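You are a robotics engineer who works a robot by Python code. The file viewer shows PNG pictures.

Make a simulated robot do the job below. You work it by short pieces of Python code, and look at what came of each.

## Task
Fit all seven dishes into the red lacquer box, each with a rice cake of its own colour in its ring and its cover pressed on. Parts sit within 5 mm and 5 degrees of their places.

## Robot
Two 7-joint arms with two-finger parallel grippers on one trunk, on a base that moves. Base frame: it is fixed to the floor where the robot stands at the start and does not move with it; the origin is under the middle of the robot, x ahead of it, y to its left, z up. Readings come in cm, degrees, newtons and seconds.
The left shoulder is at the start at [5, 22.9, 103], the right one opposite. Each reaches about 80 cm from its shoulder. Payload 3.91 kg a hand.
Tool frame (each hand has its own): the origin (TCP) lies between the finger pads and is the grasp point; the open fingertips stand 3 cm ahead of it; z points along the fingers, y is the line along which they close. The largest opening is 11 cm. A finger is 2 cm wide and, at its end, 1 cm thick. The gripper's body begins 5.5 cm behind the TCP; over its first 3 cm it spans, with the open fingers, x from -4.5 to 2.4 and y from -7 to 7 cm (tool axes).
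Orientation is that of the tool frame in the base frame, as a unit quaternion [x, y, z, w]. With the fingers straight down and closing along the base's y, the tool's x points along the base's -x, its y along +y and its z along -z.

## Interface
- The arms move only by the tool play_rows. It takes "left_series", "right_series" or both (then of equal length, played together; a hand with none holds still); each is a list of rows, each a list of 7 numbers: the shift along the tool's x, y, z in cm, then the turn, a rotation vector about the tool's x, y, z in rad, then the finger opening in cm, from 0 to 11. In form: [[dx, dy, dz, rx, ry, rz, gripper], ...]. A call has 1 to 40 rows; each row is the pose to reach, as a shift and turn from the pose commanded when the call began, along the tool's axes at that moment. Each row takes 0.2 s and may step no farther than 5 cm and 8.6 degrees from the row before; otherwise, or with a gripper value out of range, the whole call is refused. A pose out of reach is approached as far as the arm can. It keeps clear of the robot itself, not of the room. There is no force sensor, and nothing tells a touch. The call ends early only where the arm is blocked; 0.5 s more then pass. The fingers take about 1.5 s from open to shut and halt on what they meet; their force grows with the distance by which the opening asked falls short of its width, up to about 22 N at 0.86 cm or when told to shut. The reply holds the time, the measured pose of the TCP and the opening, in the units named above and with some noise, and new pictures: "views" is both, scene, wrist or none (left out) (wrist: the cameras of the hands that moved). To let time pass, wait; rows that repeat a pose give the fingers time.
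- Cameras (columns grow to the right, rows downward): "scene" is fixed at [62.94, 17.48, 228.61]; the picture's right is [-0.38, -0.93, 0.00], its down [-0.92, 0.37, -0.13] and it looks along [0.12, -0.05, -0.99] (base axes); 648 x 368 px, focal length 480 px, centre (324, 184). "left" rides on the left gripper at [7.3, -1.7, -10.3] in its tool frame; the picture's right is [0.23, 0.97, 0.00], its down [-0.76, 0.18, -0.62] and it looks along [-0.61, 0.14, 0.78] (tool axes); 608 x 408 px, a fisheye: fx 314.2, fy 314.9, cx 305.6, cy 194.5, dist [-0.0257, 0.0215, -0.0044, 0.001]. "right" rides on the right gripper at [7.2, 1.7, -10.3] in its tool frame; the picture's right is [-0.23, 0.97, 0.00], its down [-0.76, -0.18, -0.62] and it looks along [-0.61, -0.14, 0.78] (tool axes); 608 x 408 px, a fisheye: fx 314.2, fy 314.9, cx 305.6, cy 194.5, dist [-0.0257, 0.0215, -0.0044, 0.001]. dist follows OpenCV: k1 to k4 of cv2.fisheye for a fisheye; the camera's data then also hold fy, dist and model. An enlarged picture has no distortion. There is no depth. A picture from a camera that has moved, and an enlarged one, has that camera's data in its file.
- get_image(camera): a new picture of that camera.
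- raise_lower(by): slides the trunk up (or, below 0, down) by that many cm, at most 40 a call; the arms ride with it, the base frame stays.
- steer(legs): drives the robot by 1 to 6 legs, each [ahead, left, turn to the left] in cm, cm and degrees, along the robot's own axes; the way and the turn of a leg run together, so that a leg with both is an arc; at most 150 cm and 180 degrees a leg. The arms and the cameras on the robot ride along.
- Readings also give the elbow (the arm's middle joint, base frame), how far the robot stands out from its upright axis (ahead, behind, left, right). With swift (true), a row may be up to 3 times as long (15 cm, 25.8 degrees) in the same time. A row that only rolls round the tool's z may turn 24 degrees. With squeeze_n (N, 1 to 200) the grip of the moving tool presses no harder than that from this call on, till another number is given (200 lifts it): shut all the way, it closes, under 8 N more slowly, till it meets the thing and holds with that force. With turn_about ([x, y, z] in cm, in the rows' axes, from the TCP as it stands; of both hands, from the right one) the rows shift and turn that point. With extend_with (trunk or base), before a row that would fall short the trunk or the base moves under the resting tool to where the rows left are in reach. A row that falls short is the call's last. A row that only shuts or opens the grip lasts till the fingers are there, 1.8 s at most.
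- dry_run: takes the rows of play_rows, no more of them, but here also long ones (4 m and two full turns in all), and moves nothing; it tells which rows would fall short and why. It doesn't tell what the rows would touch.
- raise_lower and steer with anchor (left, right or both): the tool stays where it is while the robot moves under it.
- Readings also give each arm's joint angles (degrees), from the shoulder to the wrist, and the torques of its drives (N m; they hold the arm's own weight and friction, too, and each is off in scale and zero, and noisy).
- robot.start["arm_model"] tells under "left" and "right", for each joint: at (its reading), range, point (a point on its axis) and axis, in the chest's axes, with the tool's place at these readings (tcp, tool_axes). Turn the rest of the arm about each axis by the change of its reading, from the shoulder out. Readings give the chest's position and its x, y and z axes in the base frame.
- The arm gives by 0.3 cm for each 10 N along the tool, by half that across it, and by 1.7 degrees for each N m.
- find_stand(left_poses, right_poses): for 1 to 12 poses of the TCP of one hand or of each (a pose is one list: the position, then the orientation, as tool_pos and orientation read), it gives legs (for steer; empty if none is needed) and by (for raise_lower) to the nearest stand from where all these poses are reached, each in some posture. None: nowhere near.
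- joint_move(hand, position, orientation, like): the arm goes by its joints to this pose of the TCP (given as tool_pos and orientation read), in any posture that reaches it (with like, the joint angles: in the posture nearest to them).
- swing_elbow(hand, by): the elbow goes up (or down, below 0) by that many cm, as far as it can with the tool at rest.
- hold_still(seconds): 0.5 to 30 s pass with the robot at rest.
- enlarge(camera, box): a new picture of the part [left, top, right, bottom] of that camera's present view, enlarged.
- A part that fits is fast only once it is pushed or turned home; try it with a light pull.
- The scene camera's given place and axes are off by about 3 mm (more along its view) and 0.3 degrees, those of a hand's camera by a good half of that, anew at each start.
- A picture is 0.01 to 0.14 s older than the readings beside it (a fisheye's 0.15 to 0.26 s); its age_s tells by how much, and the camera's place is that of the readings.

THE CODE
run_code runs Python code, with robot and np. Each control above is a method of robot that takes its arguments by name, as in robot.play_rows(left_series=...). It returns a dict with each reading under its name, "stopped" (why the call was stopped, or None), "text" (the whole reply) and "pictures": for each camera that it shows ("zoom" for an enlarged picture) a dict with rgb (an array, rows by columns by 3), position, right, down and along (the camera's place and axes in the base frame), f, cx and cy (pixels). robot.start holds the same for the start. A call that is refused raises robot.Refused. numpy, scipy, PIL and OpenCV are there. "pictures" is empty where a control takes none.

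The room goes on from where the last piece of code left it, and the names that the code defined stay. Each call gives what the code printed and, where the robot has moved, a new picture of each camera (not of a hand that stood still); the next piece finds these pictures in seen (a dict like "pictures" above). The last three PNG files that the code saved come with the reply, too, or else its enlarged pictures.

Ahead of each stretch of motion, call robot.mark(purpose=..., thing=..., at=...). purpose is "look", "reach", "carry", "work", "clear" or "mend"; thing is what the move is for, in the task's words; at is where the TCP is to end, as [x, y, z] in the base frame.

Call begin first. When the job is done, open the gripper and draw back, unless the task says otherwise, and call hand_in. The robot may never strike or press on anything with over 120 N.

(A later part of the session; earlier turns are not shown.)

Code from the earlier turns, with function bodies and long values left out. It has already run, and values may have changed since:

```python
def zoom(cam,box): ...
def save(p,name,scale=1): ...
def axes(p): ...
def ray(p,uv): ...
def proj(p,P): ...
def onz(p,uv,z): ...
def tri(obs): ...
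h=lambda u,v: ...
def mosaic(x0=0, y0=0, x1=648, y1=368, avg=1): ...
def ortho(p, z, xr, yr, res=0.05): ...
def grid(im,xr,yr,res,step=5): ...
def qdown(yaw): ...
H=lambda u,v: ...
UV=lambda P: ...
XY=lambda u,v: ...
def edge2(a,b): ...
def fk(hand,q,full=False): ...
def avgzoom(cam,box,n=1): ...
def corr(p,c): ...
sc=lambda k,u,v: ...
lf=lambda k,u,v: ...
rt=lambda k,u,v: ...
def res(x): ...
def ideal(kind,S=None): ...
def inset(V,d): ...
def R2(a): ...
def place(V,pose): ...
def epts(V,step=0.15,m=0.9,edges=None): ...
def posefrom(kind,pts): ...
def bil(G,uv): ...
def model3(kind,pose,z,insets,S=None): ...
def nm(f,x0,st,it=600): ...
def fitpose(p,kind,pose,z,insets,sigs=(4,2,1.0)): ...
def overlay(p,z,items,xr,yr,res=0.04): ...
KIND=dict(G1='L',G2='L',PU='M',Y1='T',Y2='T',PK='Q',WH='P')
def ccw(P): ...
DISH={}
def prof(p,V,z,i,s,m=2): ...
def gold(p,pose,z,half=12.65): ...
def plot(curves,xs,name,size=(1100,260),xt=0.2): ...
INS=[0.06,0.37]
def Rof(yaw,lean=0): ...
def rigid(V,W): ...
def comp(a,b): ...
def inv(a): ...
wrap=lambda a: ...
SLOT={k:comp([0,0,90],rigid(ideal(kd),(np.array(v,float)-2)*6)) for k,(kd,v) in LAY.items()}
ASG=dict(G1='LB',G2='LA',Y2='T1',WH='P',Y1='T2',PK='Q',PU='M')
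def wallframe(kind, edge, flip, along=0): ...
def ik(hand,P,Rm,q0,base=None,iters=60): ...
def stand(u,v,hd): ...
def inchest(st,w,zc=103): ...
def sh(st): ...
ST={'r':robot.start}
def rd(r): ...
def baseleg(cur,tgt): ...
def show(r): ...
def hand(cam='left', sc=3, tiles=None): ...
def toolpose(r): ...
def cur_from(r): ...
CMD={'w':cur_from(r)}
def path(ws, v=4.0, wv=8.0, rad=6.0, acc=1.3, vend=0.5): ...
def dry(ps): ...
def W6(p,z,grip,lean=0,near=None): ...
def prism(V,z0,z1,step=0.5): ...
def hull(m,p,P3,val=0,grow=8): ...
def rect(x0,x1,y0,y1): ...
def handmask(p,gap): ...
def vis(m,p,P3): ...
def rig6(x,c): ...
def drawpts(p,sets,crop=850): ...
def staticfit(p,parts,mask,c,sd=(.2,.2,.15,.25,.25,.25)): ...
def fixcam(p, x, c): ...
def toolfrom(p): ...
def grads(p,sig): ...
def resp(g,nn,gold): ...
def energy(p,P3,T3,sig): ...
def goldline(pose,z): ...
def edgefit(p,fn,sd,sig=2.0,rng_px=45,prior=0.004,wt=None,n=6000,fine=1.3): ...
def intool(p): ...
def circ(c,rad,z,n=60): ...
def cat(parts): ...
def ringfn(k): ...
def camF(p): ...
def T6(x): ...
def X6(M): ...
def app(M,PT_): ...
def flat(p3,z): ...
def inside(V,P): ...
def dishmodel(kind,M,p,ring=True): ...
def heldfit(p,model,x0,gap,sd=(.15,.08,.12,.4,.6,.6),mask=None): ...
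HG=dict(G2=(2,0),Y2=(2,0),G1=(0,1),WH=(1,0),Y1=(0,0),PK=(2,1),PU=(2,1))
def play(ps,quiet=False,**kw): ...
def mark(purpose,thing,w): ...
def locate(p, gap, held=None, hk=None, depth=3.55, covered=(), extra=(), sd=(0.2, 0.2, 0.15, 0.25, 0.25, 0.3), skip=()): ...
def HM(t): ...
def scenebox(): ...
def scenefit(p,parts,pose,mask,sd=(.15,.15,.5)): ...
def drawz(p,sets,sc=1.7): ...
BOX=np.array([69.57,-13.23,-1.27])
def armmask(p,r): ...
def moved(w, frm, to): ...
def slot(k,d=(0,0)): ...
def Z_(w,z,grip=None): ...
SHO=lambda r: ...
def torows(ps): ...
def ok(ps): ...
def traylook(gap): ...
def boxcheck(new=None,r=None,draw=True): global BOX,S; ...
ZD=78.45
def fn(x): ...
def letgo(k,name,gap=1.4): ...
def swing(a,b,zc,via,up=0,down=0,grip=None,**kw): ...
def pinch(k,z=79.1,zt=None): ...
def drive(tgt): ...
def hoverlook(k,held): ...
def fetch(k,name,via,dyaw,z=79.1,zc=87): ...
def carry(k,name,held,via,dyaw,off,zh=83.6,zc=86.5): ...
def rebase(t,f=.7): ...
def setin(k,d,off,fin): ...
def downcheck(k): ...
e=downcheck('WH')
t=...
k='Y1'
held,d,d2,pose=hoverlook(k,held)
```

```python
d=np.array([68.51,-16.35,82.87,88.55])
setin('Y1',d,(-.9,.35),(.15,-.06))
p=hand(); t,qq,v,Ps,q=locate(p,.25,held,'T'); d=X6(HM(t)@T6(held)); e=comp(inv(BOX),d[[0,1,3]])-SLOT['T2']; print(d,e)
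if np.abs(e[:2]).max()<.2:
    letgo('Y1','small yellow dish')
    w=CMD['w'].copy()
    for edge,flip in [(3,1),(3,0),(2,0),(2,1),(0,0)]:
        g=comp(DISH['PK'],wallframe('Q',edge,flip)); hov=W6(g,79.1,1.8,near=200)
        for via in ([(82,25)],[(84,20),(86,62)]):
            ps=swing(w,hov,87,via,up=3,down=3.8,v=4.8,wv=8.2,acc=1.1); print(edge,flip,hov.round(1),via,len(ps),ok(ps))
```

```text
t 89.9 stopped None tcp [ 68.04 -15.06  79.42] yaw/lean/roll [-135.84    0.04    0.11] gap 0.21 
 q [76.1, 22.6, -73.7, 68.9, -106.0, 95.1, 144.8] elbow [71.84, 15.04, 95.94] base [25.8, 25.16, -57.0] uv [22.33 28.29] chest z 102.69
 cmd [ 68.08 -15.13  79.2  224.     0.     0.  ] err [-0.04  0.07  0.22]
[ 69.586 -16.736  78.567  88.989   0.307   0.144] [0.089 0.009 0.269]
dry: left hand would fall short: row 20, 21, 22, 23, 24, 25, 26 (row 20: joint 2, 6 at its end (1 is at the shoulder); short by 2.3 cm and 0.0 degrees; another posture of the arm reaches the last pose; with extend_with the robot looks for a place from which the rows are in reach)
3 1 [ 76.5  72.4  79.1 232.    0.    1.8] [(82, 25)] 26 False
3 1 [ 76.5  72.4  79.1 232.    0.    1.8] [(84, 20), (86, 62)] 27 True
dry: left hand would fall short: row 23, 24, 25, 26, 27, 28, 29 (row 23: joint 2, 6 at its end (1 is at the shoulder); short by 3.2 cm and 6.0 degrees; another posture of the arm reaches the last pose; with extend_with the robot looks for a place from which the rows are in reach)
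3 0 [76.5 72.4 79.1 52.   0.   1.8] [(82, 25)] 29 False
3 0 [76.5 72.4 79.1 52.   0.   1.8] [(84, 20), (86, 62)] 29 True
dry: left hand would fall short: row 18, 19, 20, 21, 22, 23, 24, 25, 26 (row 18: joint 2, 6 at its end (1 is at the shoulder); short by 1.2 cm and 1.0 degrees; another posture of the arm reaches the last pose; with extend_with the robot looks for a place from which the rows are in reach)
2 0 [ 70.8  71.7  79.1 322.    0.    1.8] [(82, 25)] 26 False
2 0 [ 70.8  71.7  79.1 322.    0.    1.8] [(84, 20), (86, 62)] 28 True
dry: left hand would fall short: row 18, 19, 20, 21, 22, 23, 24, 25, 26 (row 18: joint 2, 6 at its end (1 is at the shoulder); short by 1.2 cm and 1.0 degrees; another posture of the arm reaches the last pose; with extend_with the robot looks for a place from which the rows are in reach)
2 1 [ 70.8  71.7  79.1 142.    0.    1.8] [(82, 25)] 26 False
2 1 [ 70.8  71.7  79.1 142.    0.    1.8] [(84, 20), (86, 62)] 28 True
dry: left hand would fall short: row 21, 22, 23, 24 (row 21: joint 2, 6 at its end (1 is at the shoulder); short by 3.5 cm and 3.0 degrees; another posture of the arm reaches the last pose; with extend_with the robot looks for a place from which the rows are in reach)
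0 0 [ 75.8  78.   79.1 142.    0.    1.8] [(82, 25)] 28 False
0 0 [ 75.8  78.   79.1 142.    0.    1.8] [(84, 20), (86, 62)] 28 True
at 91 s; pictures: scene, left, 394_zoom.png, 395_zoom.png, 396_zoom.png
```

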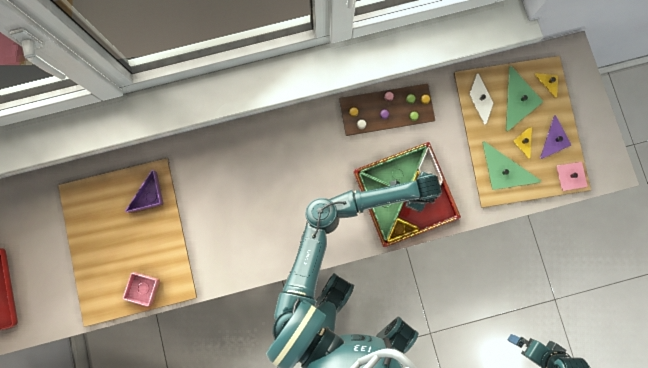

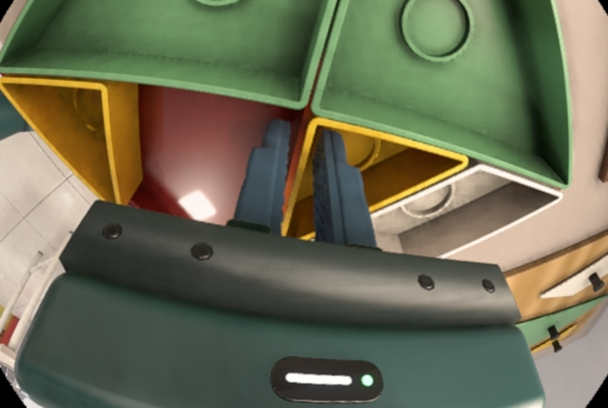

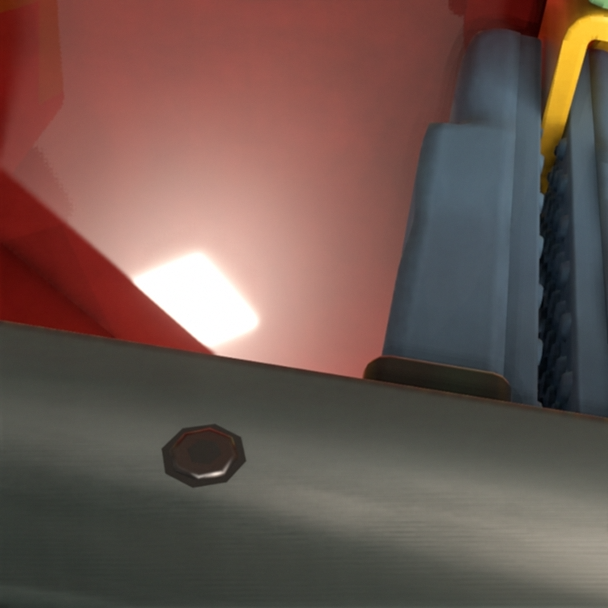

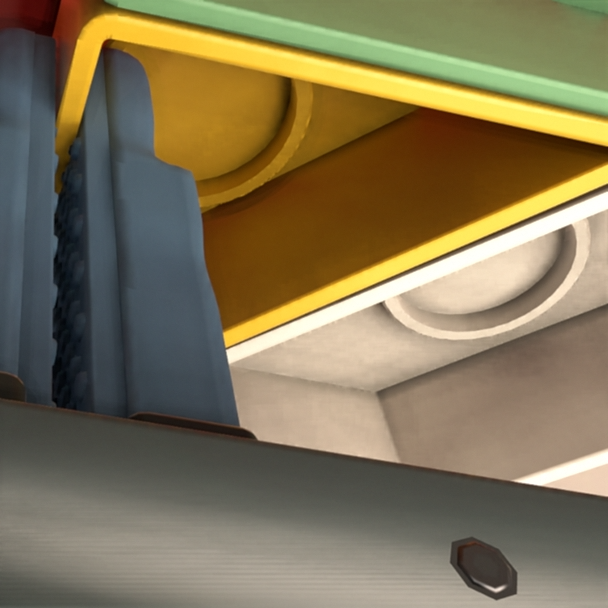

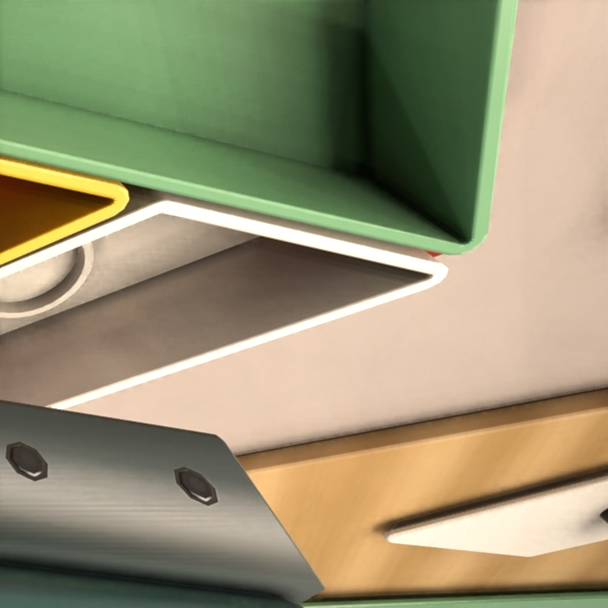

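```python
DISH['PK'][2]+=90; HG['PK']=(2,1)
g=fetch('PK','pink dish',[(84,20),(86,62)],8)
boxcheck(('Y1',slot('Y1'))); t,v=traylook(1.8); print(t,v,'want',g)
```

```text
[ 76.494  72.384  79.1   231.984   0.      1.8  ]
t 96.8 stopped None tcp [76.68 72.4  78.93] yaw/lean/roll [-128.05    0.3     0.36] gap 1.72 
 q [58.8, 141.7, -114.8, 80.7, -51.2, 55.0, 29.3] elbow [53.78, 61.61, 113.96] base [25.8, 25.15, -57.0] uv [22.33 28.28] chest z 103.04
 cmd [ 76.49  72.38  79.1  231.98   0.     1.8 ] err [ 0.19  0.02 -0.17]
box [ 69.577 -13.23   -1.278] 4.6 1.0
G2 [ 69.806  -6.136 268.543] off slot [ 0.07  0.07 -0.18] 6.1 1.0
Y2 [60.178 -6.937 -1.103] off slot [-0.02  0.08  0.18] 7.1 1.0
G1 [ 76.625 -13.377 178.879] off slot [0.02 0.01 0.16] 6.2 1.0
WH [ 72.399 -22.361  88.45 ] off slot [ 0.02 -0.07 -0.27] 6.9 1.0
Y1 [ 69.662 -16.776  89.01 ] off slot [ 0.16 -0.03  0.29] 6.4 1.0
[  76.64    72.432   79.346 -127.856    0.315    0.433] 4.746051906043241 want [ 76.494  72.384 231.984]
at 97 s; pictures: scene, left, a.png, b.png
```

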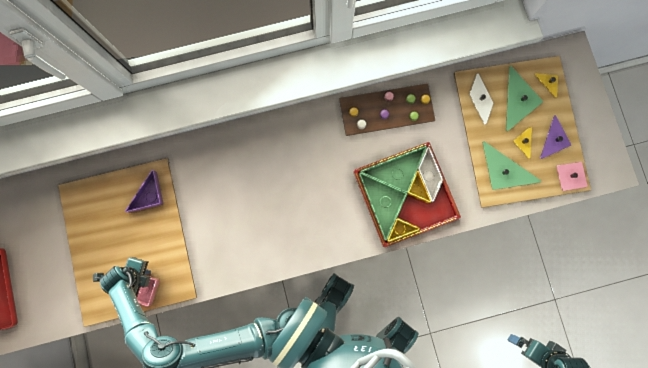

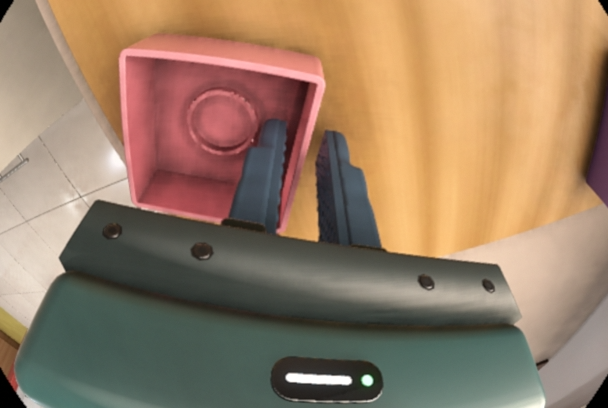

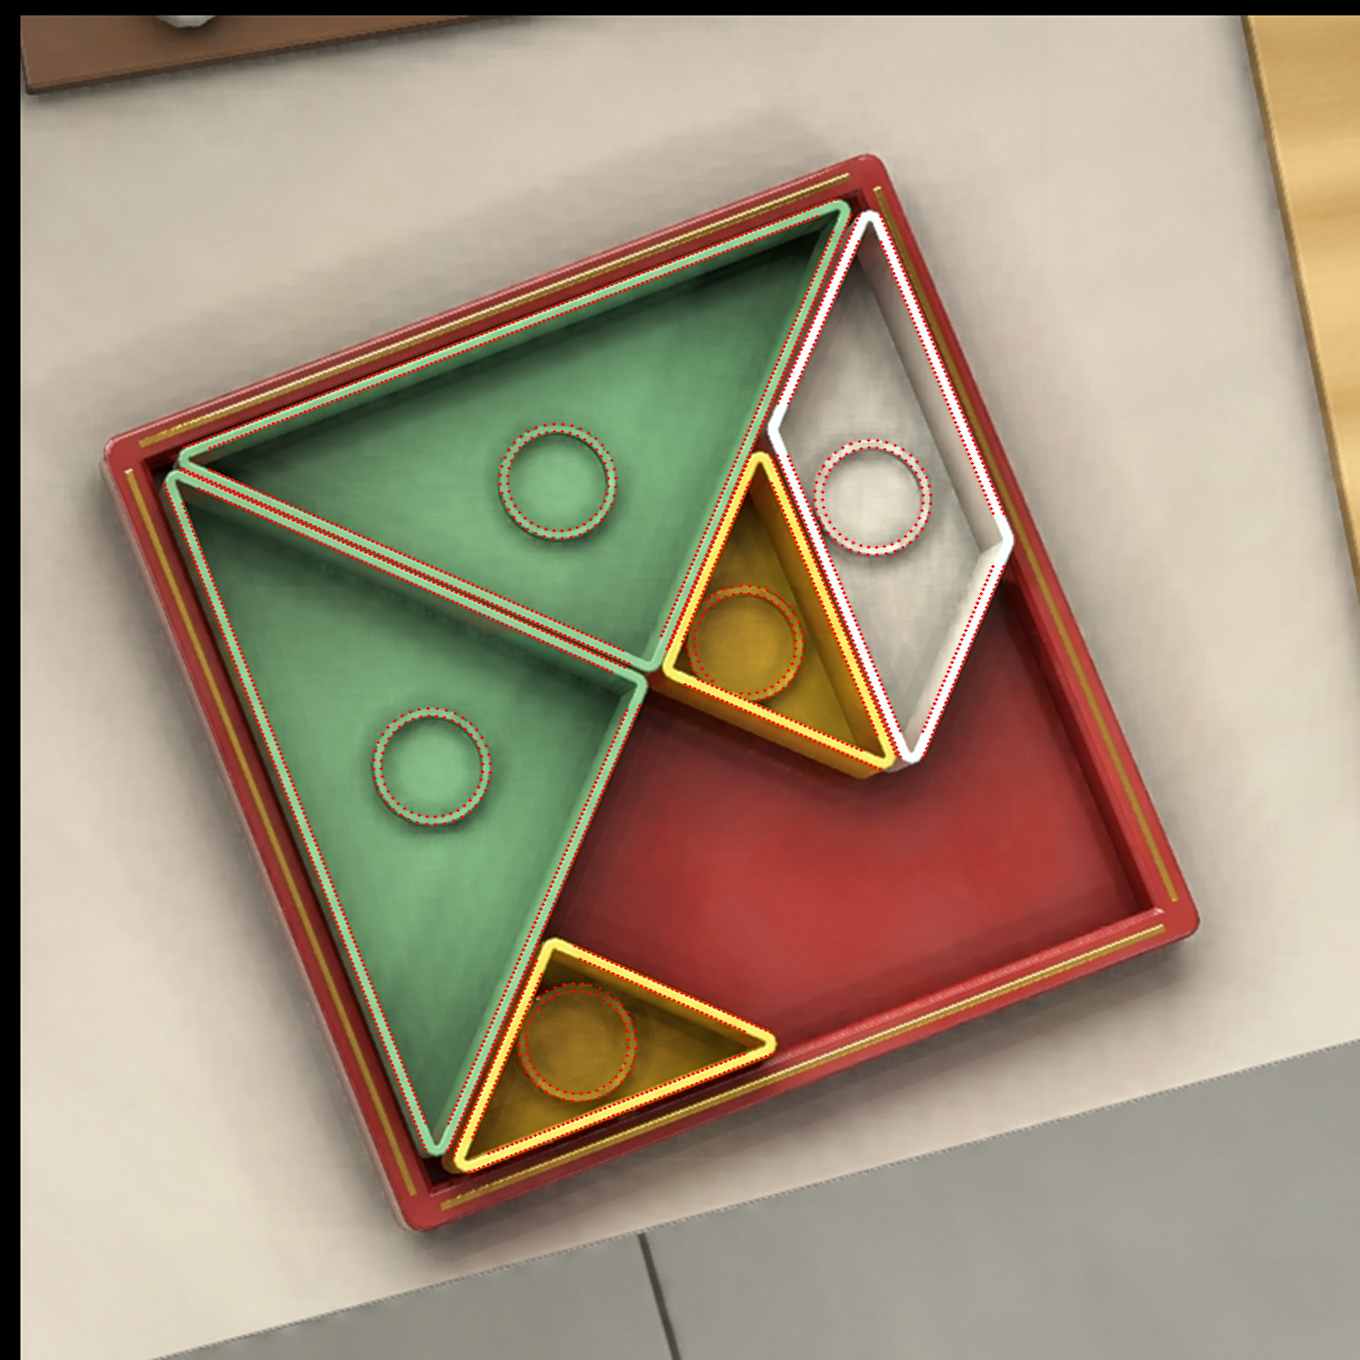

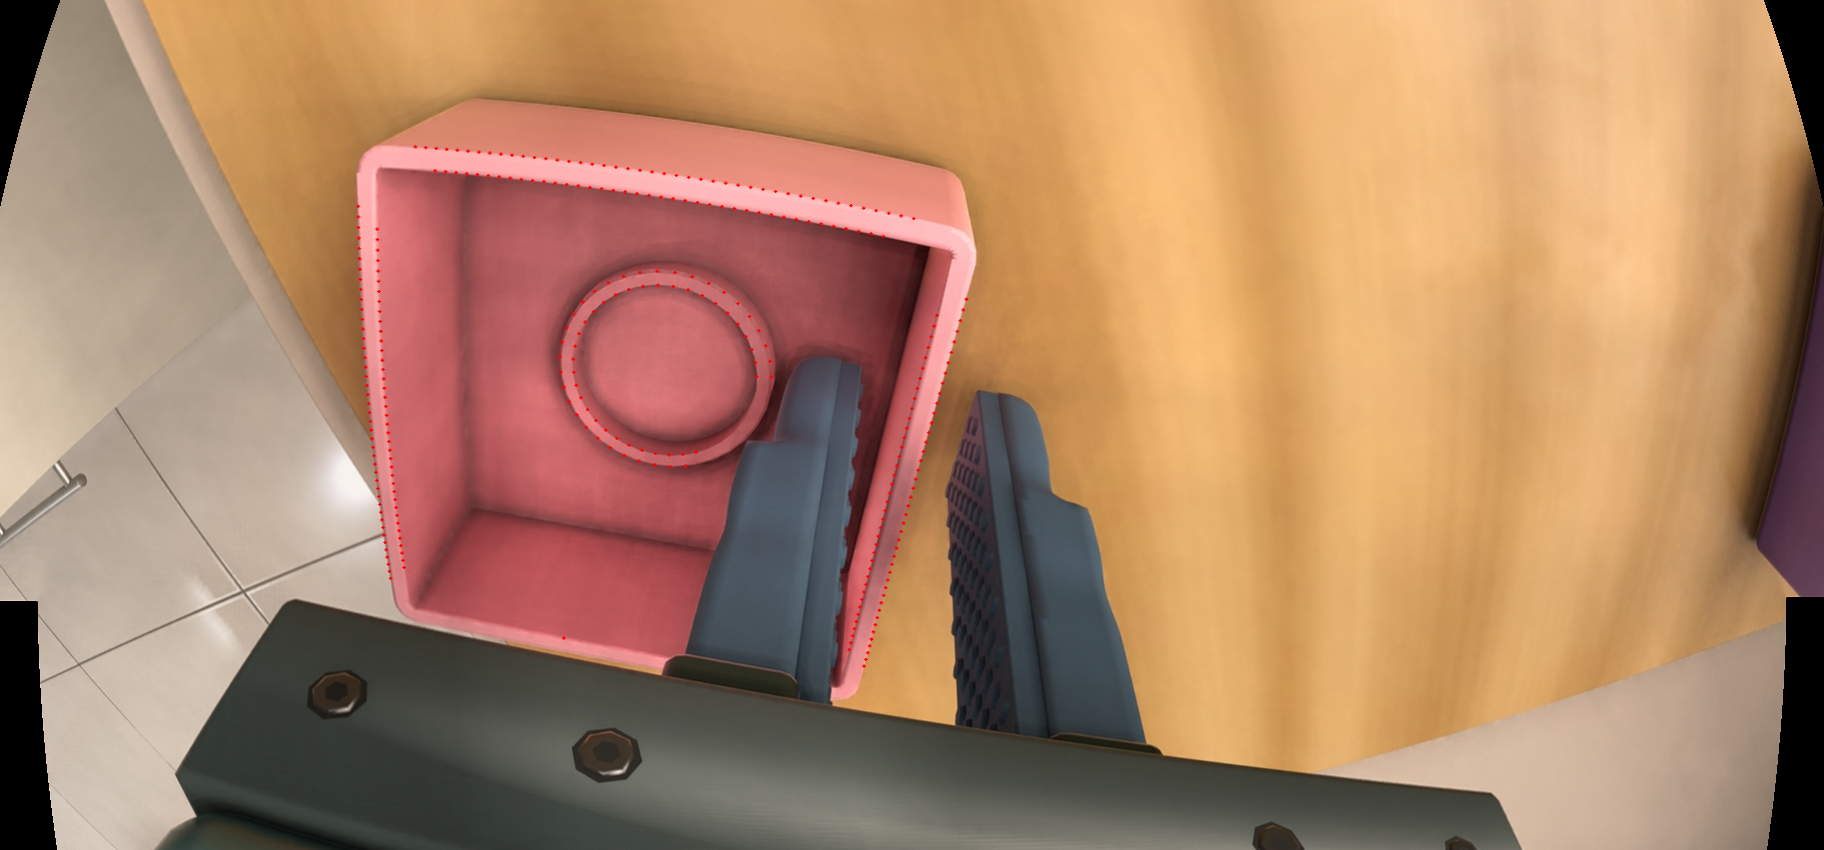

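```python
k='PK'; held=pinch(k,zt=79.28)
carry(k,'pink dish',held,[(86,62),(80,20)],-98,(.03,-.02),zh=83.4)
held,d,d2,pose=hoverlook(k,held)
```

```text
t 97.3 stopped None tcp [76.67 72.41 78.93] yaw/lean/roll [-128.05   -0.05    0.15] gap 0.26 
 q [58.6, 141.8, -114.8, 81.0, -51.4, 54.5, 29.6] elbow [54.02, 61.41, 114.61] base [25.8, 25.16, -57.0] uv [22.33 28.29] chest z 103.04
 cmd [ 76.49  72.38  79.1  231.98   0.     0.  ] err [ 0.18  0.03 -0.17]
held [  0.17   -4.031  -0.743 -90.215  -0.362   0.172] 4.52 planned [  0.     -4.028  -0.92  -90.      0.      0.   ]
[ 60.824 -16.036  83.4   133.937   0.      0.   ]
dry: left hand would fall short: row 25, 26, 27, 28, 29, 30, 31 (row 25: joint 1, 2 at its end (1 is at the shoulder); short by 1.7 cm and 2.0 degrees; another posture of the arm reaches the last pose; with extend_with the robot looks for a place from which the rows are in reach)
Traceback (most recent call last):
  File "code48", line 3, in <module>
    carry(k,'pink dish',held,[(86,62),(80,20)],-98,(.03,-.02),zh=83.4)
    ~~~~~^^^^^^^^^^^^^^^^^^^^^^^^^^^^^^^^^^^^^^^^^^^^^^^^^^^^^^^^^^^^^
  File "code41", line 11, in carry
    assert ok(list(ps)+[Z_(hov,zh-4.5)]); mark('carry',name,Z_(hov,zh-4.4)); play(ps); del DISH[k]
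           ~~^^^^^^^^^^^^^^^^^^^^^^^^^^^
AssertionError
at 97 s; pictures: scene, left, c.png
```

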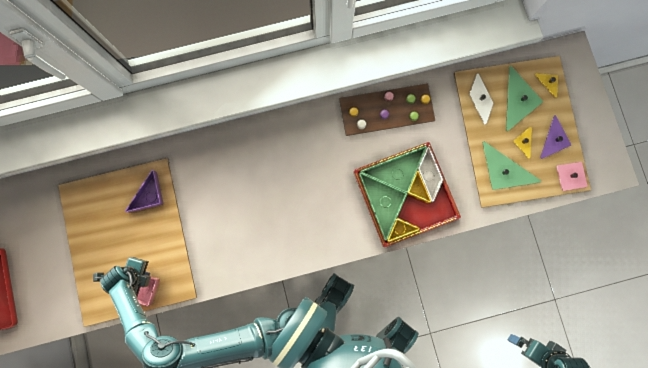

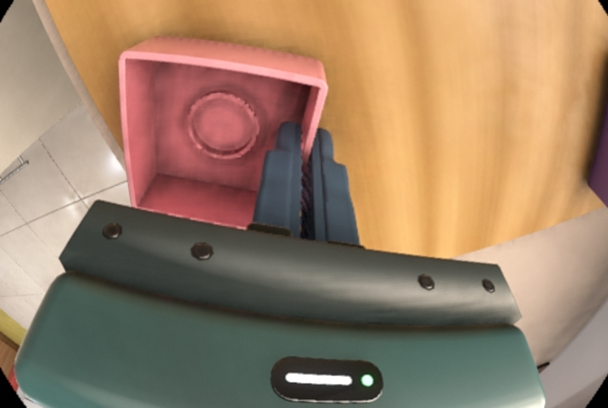

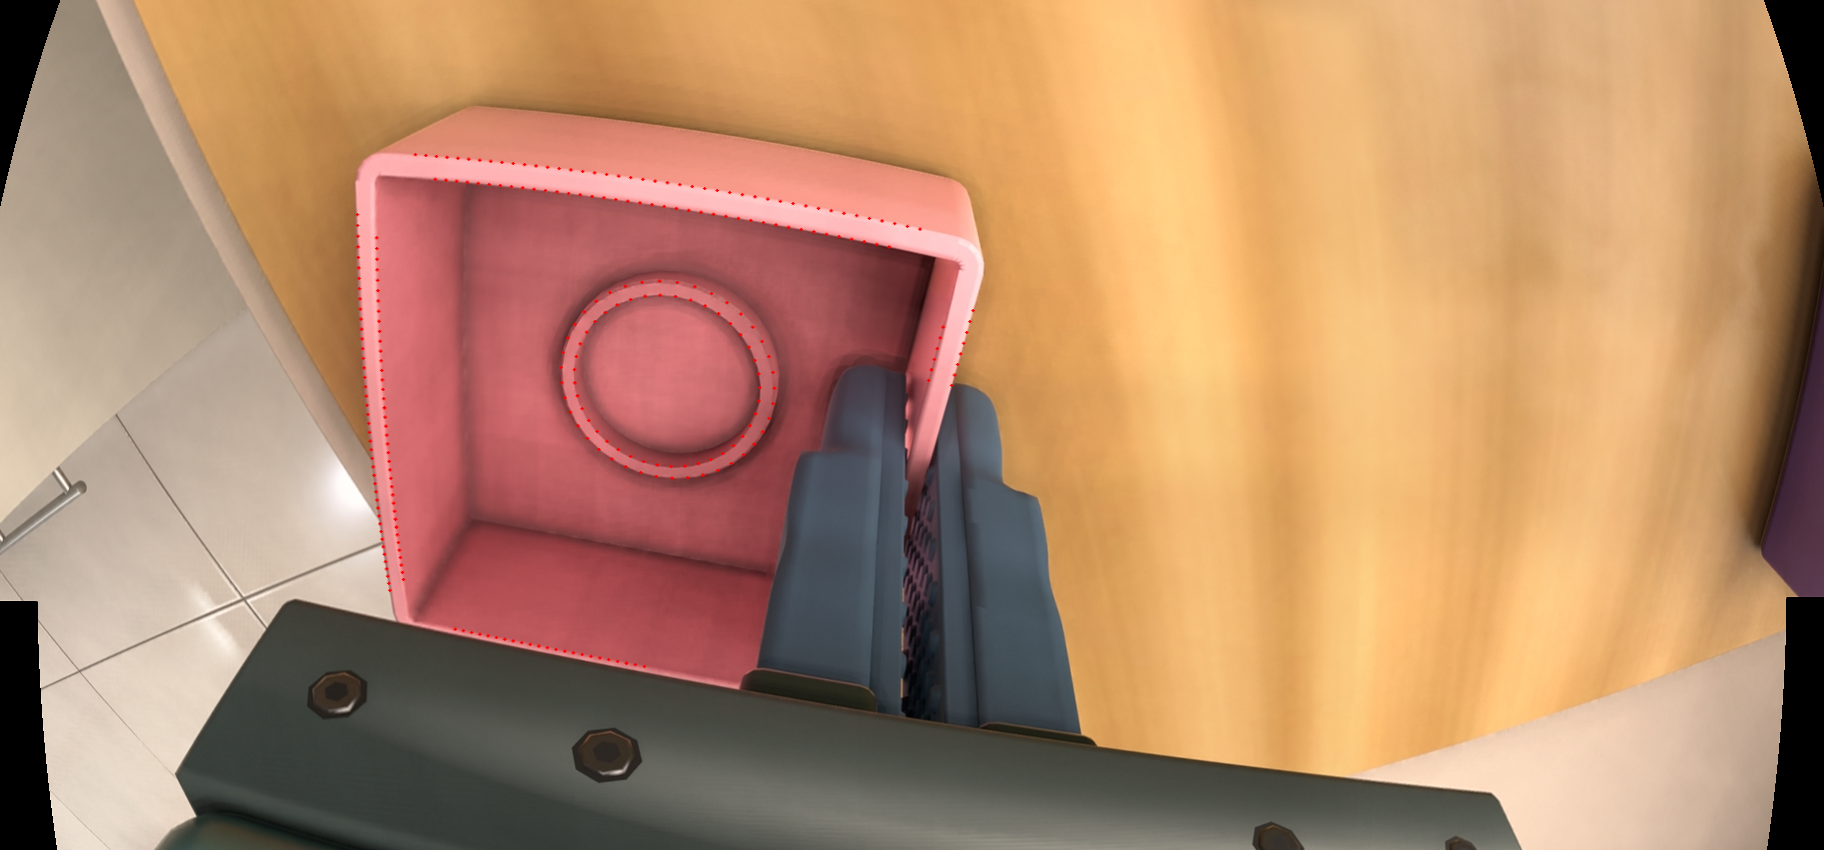

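```python
w=CMD['w'].copy(); tg=comp(slot(k,(.03,-.02)),inv(held[[0,1,3]])); hov=W6(tg,83.4,0,near=w[3]-98)
for via in ([(88,62),(88,15)],[(92,60),(86,20)],[(88,45)],[(95,40)],[(84,64),(74,20)],[(80,30)]):
    ps=swing(w,hov,86.5,via,up=3.8,down=0,v=4.2,acc=1.0); print(via,len(ps),ok(list(ps)+[Z_(hov,79)]))
```

```text
[(88, 62), (88, 15)] 31 True
[(92, 60), (86, 20)] 31 True
dry: left hand would fall short: row 24, 25, 26, 27, 28, 29, 30 (row 24: joint 1, 2 at its end (1 is at the shoulder); short by 1.5 cm and 1.0 degrees; another posture of the arm reaches the last pose; with extend_with the robot looks for a place from which the rows are in reach)
[(88, 45)] 29 False
dry: left hand would fall short: row 25, 26, 27, 28, 29, 30, 31 (row 25: joint 1, 2 at its end (1 is at the shoulder); short by 1.5 cm and 1.0 degrees; another posture of the arm reaches the last pose; with extend_with the robot looks for a place from which the rows are in reach)
[(95, 40)] 30 False
dry: left hand would fall short: row 24, 25, 26, 27, 28, 29, 30 (row 24: joint 1, 2 at its end (1 is at the shoulder); short by 1.6 cm and 1.0 degrees; another posture of the arm reaches the last pose; with extend_with the robot looks for a place from which the rows are in reach)
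[(84, 64), (74, 20)] 29 False
dry: left hand would fall short: row 9, 10, 11, 12, 13, 14, 15, 16, 17, 18, 19, 20, 21, 22, 23, 24, 25, 26, 27, 28, 29, 30 (row 9: joint 1, 2 at its end (1 is at the shoulder); short by 3.2 cm and 3.0 degrees; another posture of the arm reaches the last pose; with extend_with the robot looks for a place from which the rows are in reach)
[(80, 30)] 29 False
at 97 s; pictures: scene
```

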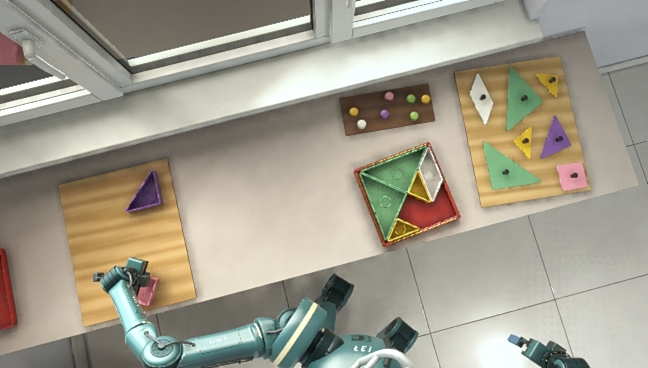

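```python
carry(k,'pink dish',held,[(92,60),(87,18)],-98,(.03,-.02),zh=83.4)
held,d,d2,pose=hoverlook(k,held)
```

```text
[ 60.824 -16.036  83.4   133.937   0.      0.   ]
t 104.5 stopped None tcp [ 60.72 -16.09  83.67] yaw/lean/roll [134.1   -0.19   0.17] gap 0.22 
 q [80.6, 17.4, -75.0, 74.6, -102.0, 99.0, 66.0] elbow [70.53, 12.18, 98.21] base [25.8, 25.15, -57.0] uv [22.33 28.28] chest z 102.58
 cmd [ 60.82 -16.04  83.4  133.94   0.     0.  ] err [-0.1  -0.05  0.27]
held now [  0.164  -4.033  -0.73  -90.089  -0.317   0.181] 5.52
tool [ 60.806 -16.162  83.646 134.004  -0.039   0.199] 5.83 
hand cam: dish [ 63.589 -13.243  82.896  43.852  -0.14    0.136]
readings: dish [ 63.501 -13.166  82.933  43.949  -0.34   -0.019]
scene: dish [ 63.852 -13.016  44.417] z 82.99 6.4 0.14
slot [ 63.579 -13.096  43.722]
at 104 s; pictures: scene, left, b.png, a.png
```

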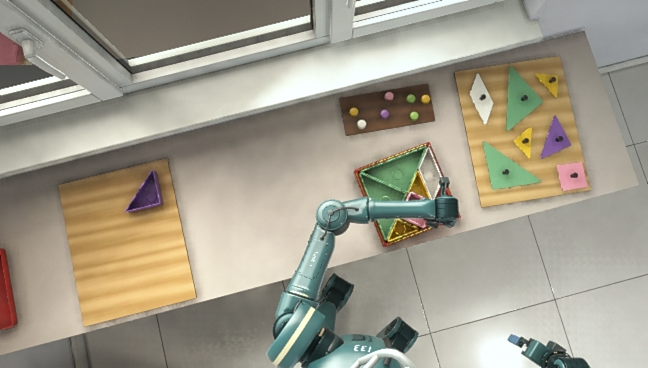

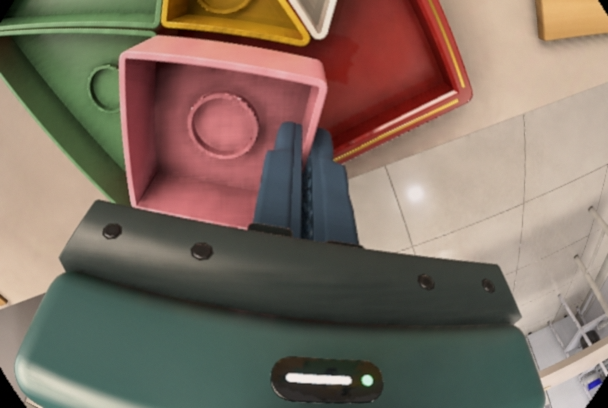

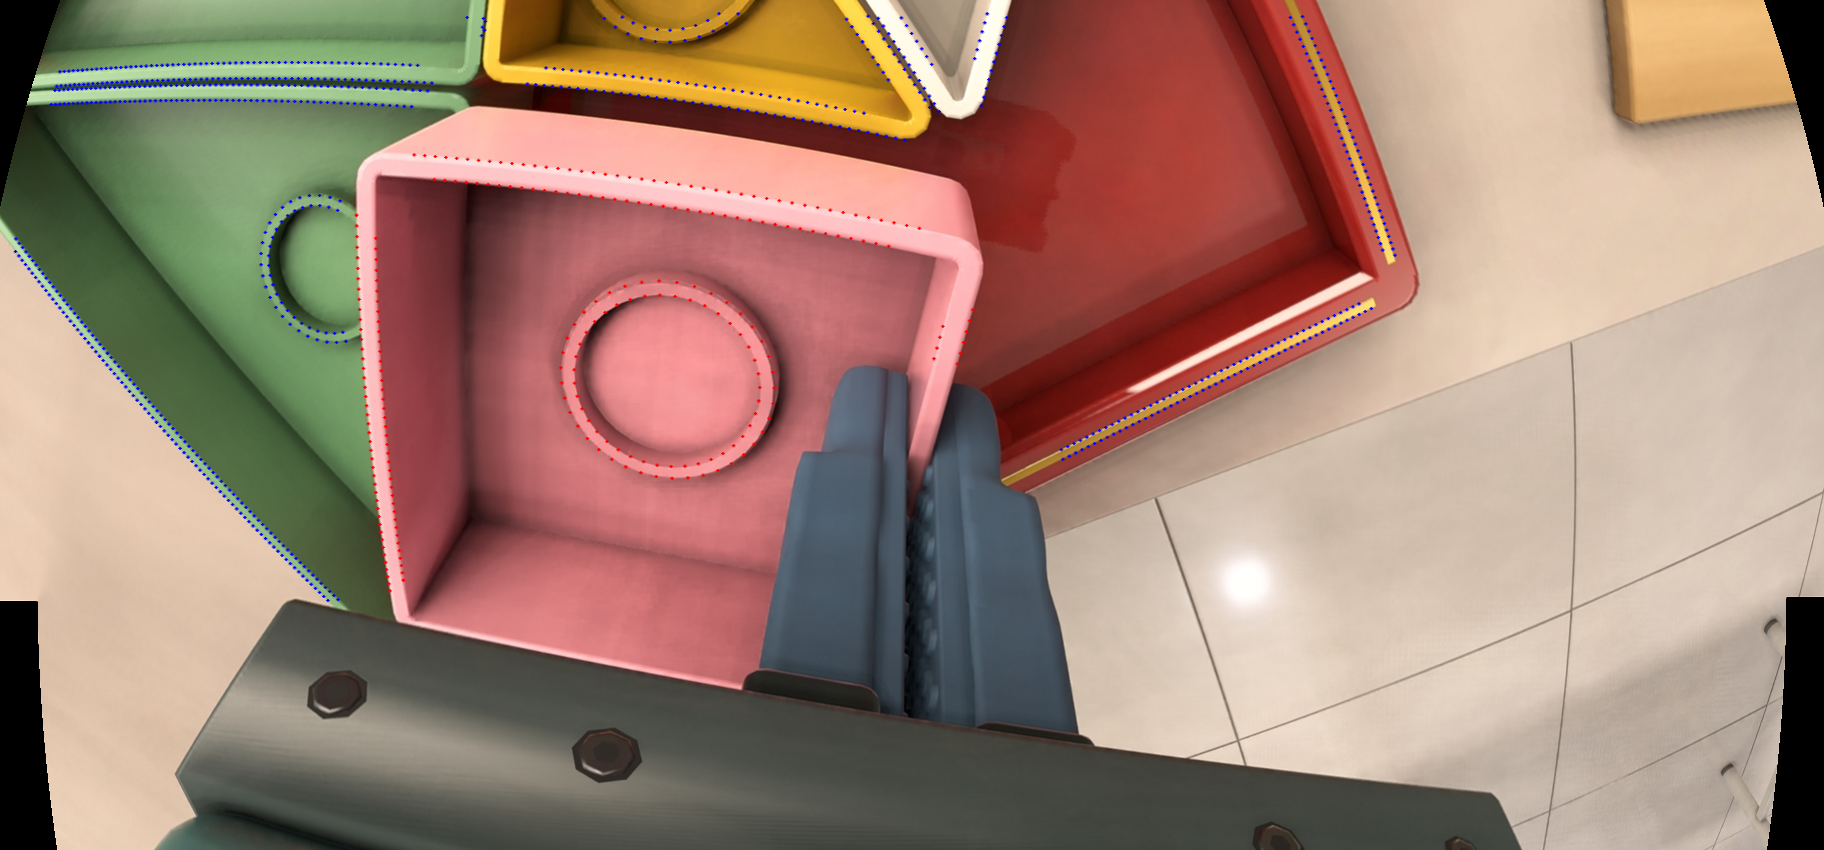

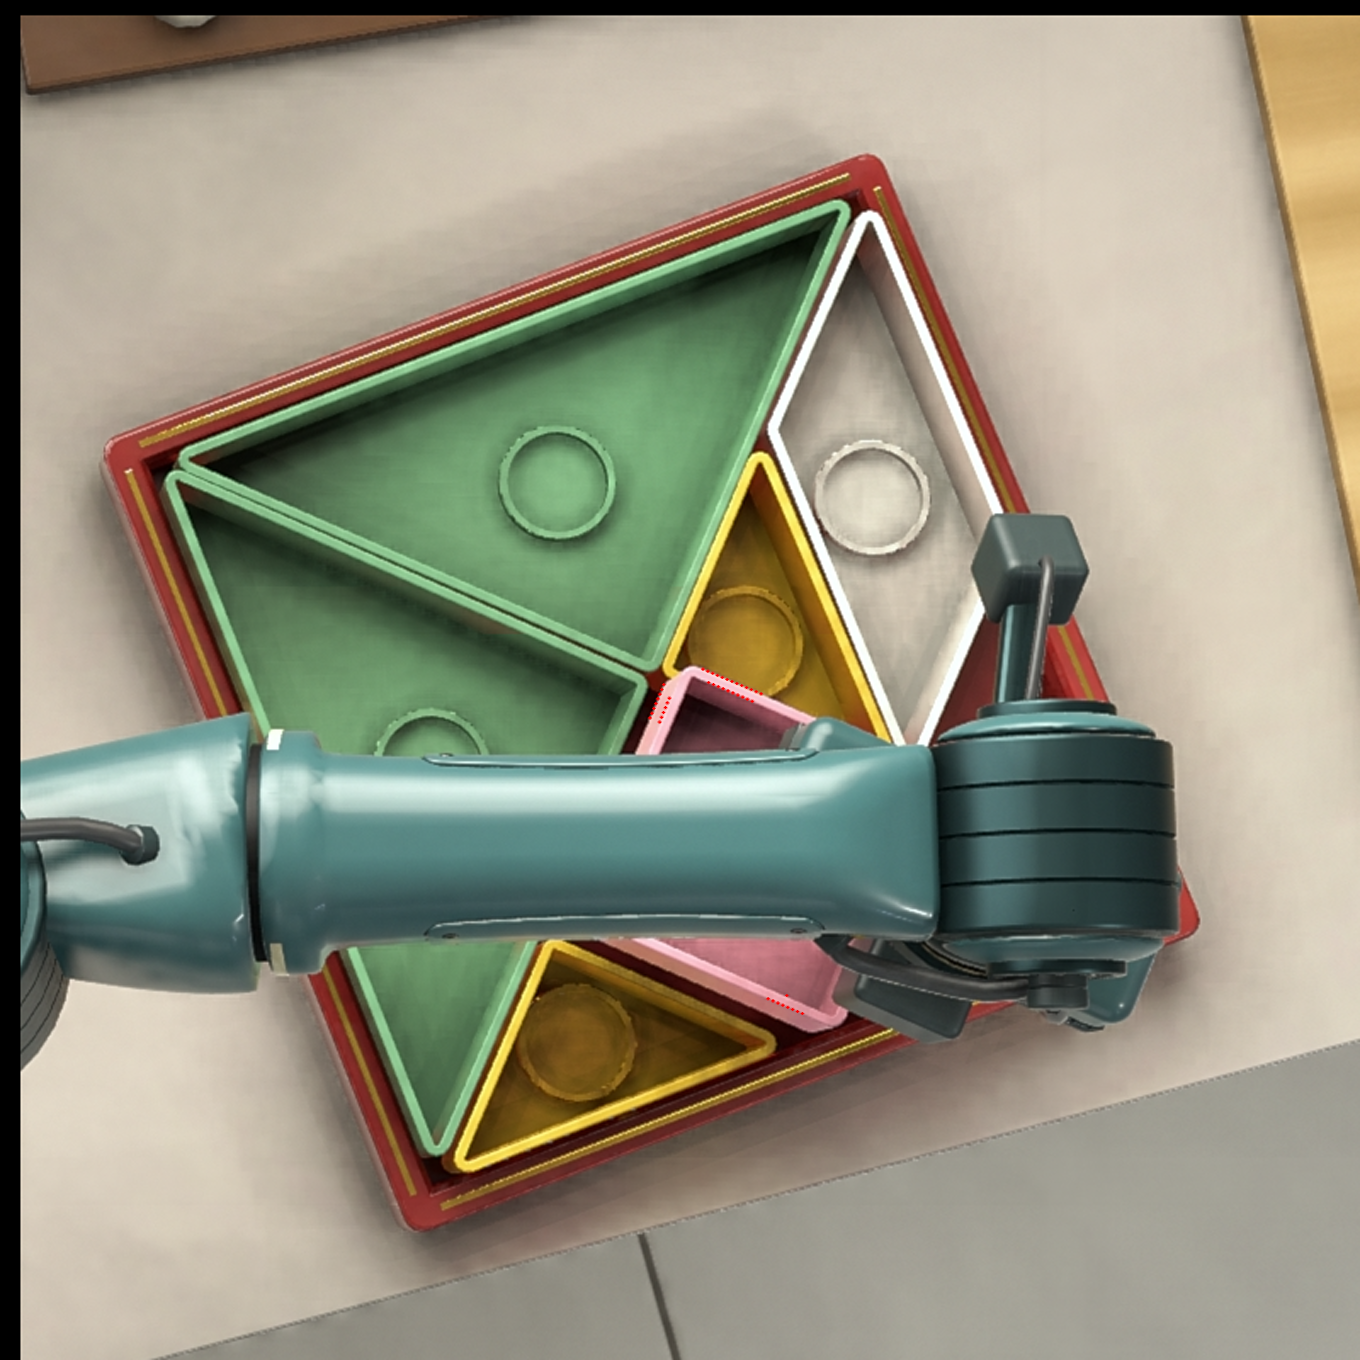

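```python
w=CMD['w'].copy(); fr=np.array([63.58,-13.23,43.87]); zf=w[2]-(82.9-ZD)+.03
w1=moved(w,fr,slot('PK',(.02,-.02))); w2=moved(w,fr,slot('PK',(.11,.07)))
e0=cur_from(ST['r'])[2]-w[2]
r=play(path([Z_(w1,w[2]-.4),Z_(w1,w[2]-1.7)],v=.7,acc=.5,vend=.4,rad=.15))
if cur_from(r)[2]-CMD['w'][2]-e0<.2:
    r=play(path([Z_(w1,zf+.8),Z_(w2,zf+.3),Z_(w2,zf)],v=1.0,acc=.6,vend=.15,rad=.2))
p=hand(); h2,v,Pf=heldfit(p,lambda M,q:dishmodel('Q',M,q),held,.25,sd=(.08,.05,.1,.3,.3,.3)); t,qq,v,Ps,q=locate(p,.25,held,'Q'); d=X6(HM(t)@T6(held)); e=comp(inv(BOX),d[[0,1,3]])-SLOT['Q']; print(h2,d,e)
im=drawpts(q,[(Ps,(0,0,255))]); save(drawpts(dict(camF(p),rgb=im),[(Pf,(255,0,0))]),'b.png')
```

```text
t 105.7 stopped None tcp [ 60.85 -16.01  81.96] yaw/lean/roll [134.1   -0.09   0.21] gap 0.22 
 q [79.1, 17.7, -75.7, 74.8, -103.0, 97.3, 66.0] elbow [70.17, 12.53, 97.24] base [25.8, 25.16, -57.0] uv [22.33 28.29] chest z 102.58
 cmd [ 60.83 -15.91  81.7  133.79   0.     0.  ] err [ 0.02 -0.1   0.26]
t 106.9 stopped None tcp [ 60.98 -15.95  79.21] yaw/lean/roll [133.59  -0.05   0.11] gap 0.22 
 q [76.7, 17.9, -77.1, 74.6, -104.6, 94.6, 65.1] elbow [70.3, 12.34, 95.95] base [25.8, 25.15, -57.0] uv [22.33 28.28] chest z 102.58
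 cmd [ 60.93 -15.83  78.98 133.79   0.     0.  ] err [ 0.05 -0.12  0.23]
[  0.163  -4.036  -0.723 -90.109  -0.193   0.092] [ 63.696 -13.05   78.499  43.408  -0.097   0.157] [ 0.116  0.048 -0.314]
at 107 s; pictures: scene, left, b.png
```

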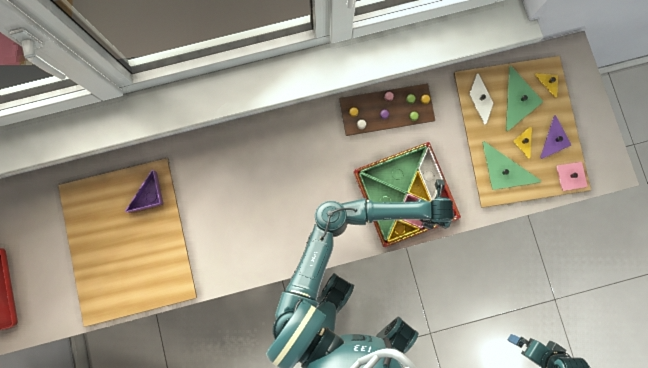

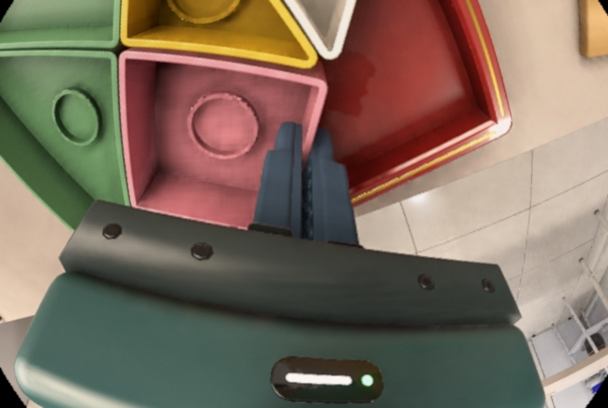

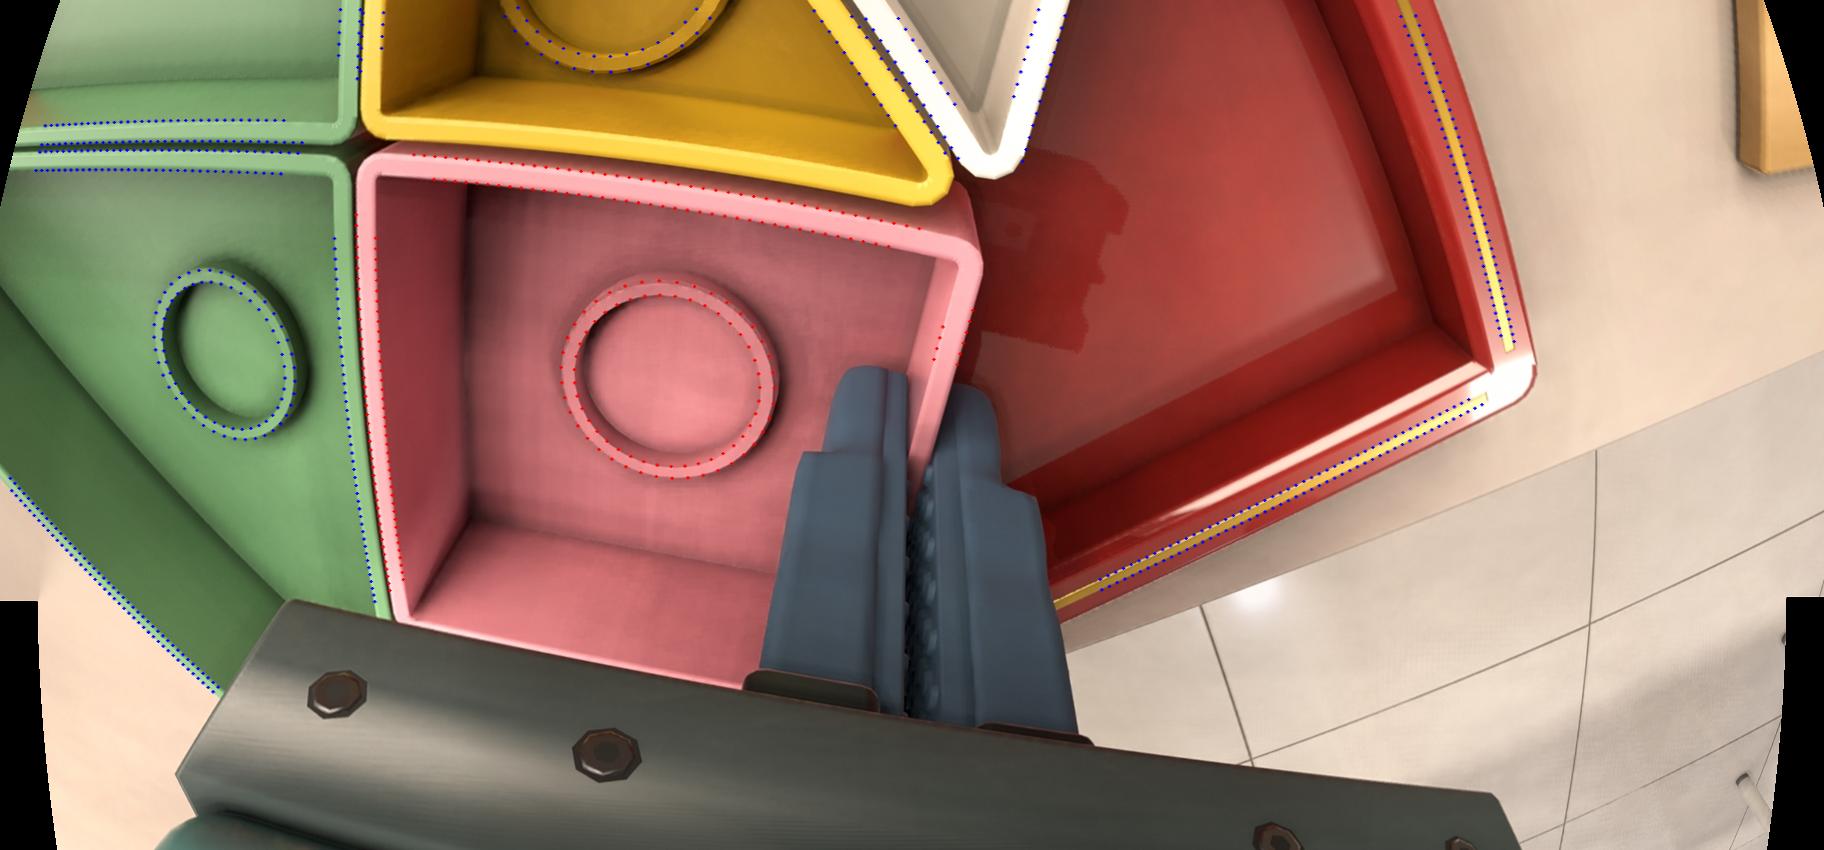

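```python
letgo('PK','pink dish')
g=fetch('PU','purple dish',[(84,20)],-52,z=79.95)
boxcheck(('PK',slot('PK'))); t,v=traylook(1.8); print(t,v,'want',g)
```

```text
[96.571 63.913 79.95  82.053  0.     1.8  ]
t 113.2 stopped None tcp [96.61 63.8  79.98] yaw/lean/roll [82.3  -0.49 -0.03] gap 1.72 
 q [82.8, 110.0, -99.4, 44.1, -76.2, 80.7, -108.0] elbow [67.83, 56.72, 103.46] base [25.8, 25.16, -57.0] uv [22.33 28.29] chest z 102.55
 cmd [96.57 63.91 79.95 82.05  0.    1.8 ] err [ 0.04 -0.11  0.03]
box [ 69.577 -13.229  -1.278] 4.6 1.0
G2 [ 69.817  -6.132 268.572] off slot [ 0.08  0.07 -0.15] 5.9 1.0
Y2 [60.177 -6.939 -1.125] off slot [-0.02  0.08  0.15] 7.1 1.0
G1 [ 76.625 -13.377 178.88 ] off slot [0.02 0.01 0.16] 6.2 1.0
WH [ 72.398 -22.361  88.448] off slot [ 0.02 -0.07 -0.27] 6.9 1.0
Y1 [ 69.66  -16.775  89.008] off slot [ 0.16 -0.03  0.29] 6.6 1.0
PK [ 63.712 -13.065  43.614] off slot [ 0.13  0.03 -0.11] 6.7 1.0
[96.712 63.794 80.053 82.239 -0.415 -0.048] 4.277509609504762 want [96.571 63.913 82.053]
at 113 s; pictures: scene, left, a.png, b.png
```

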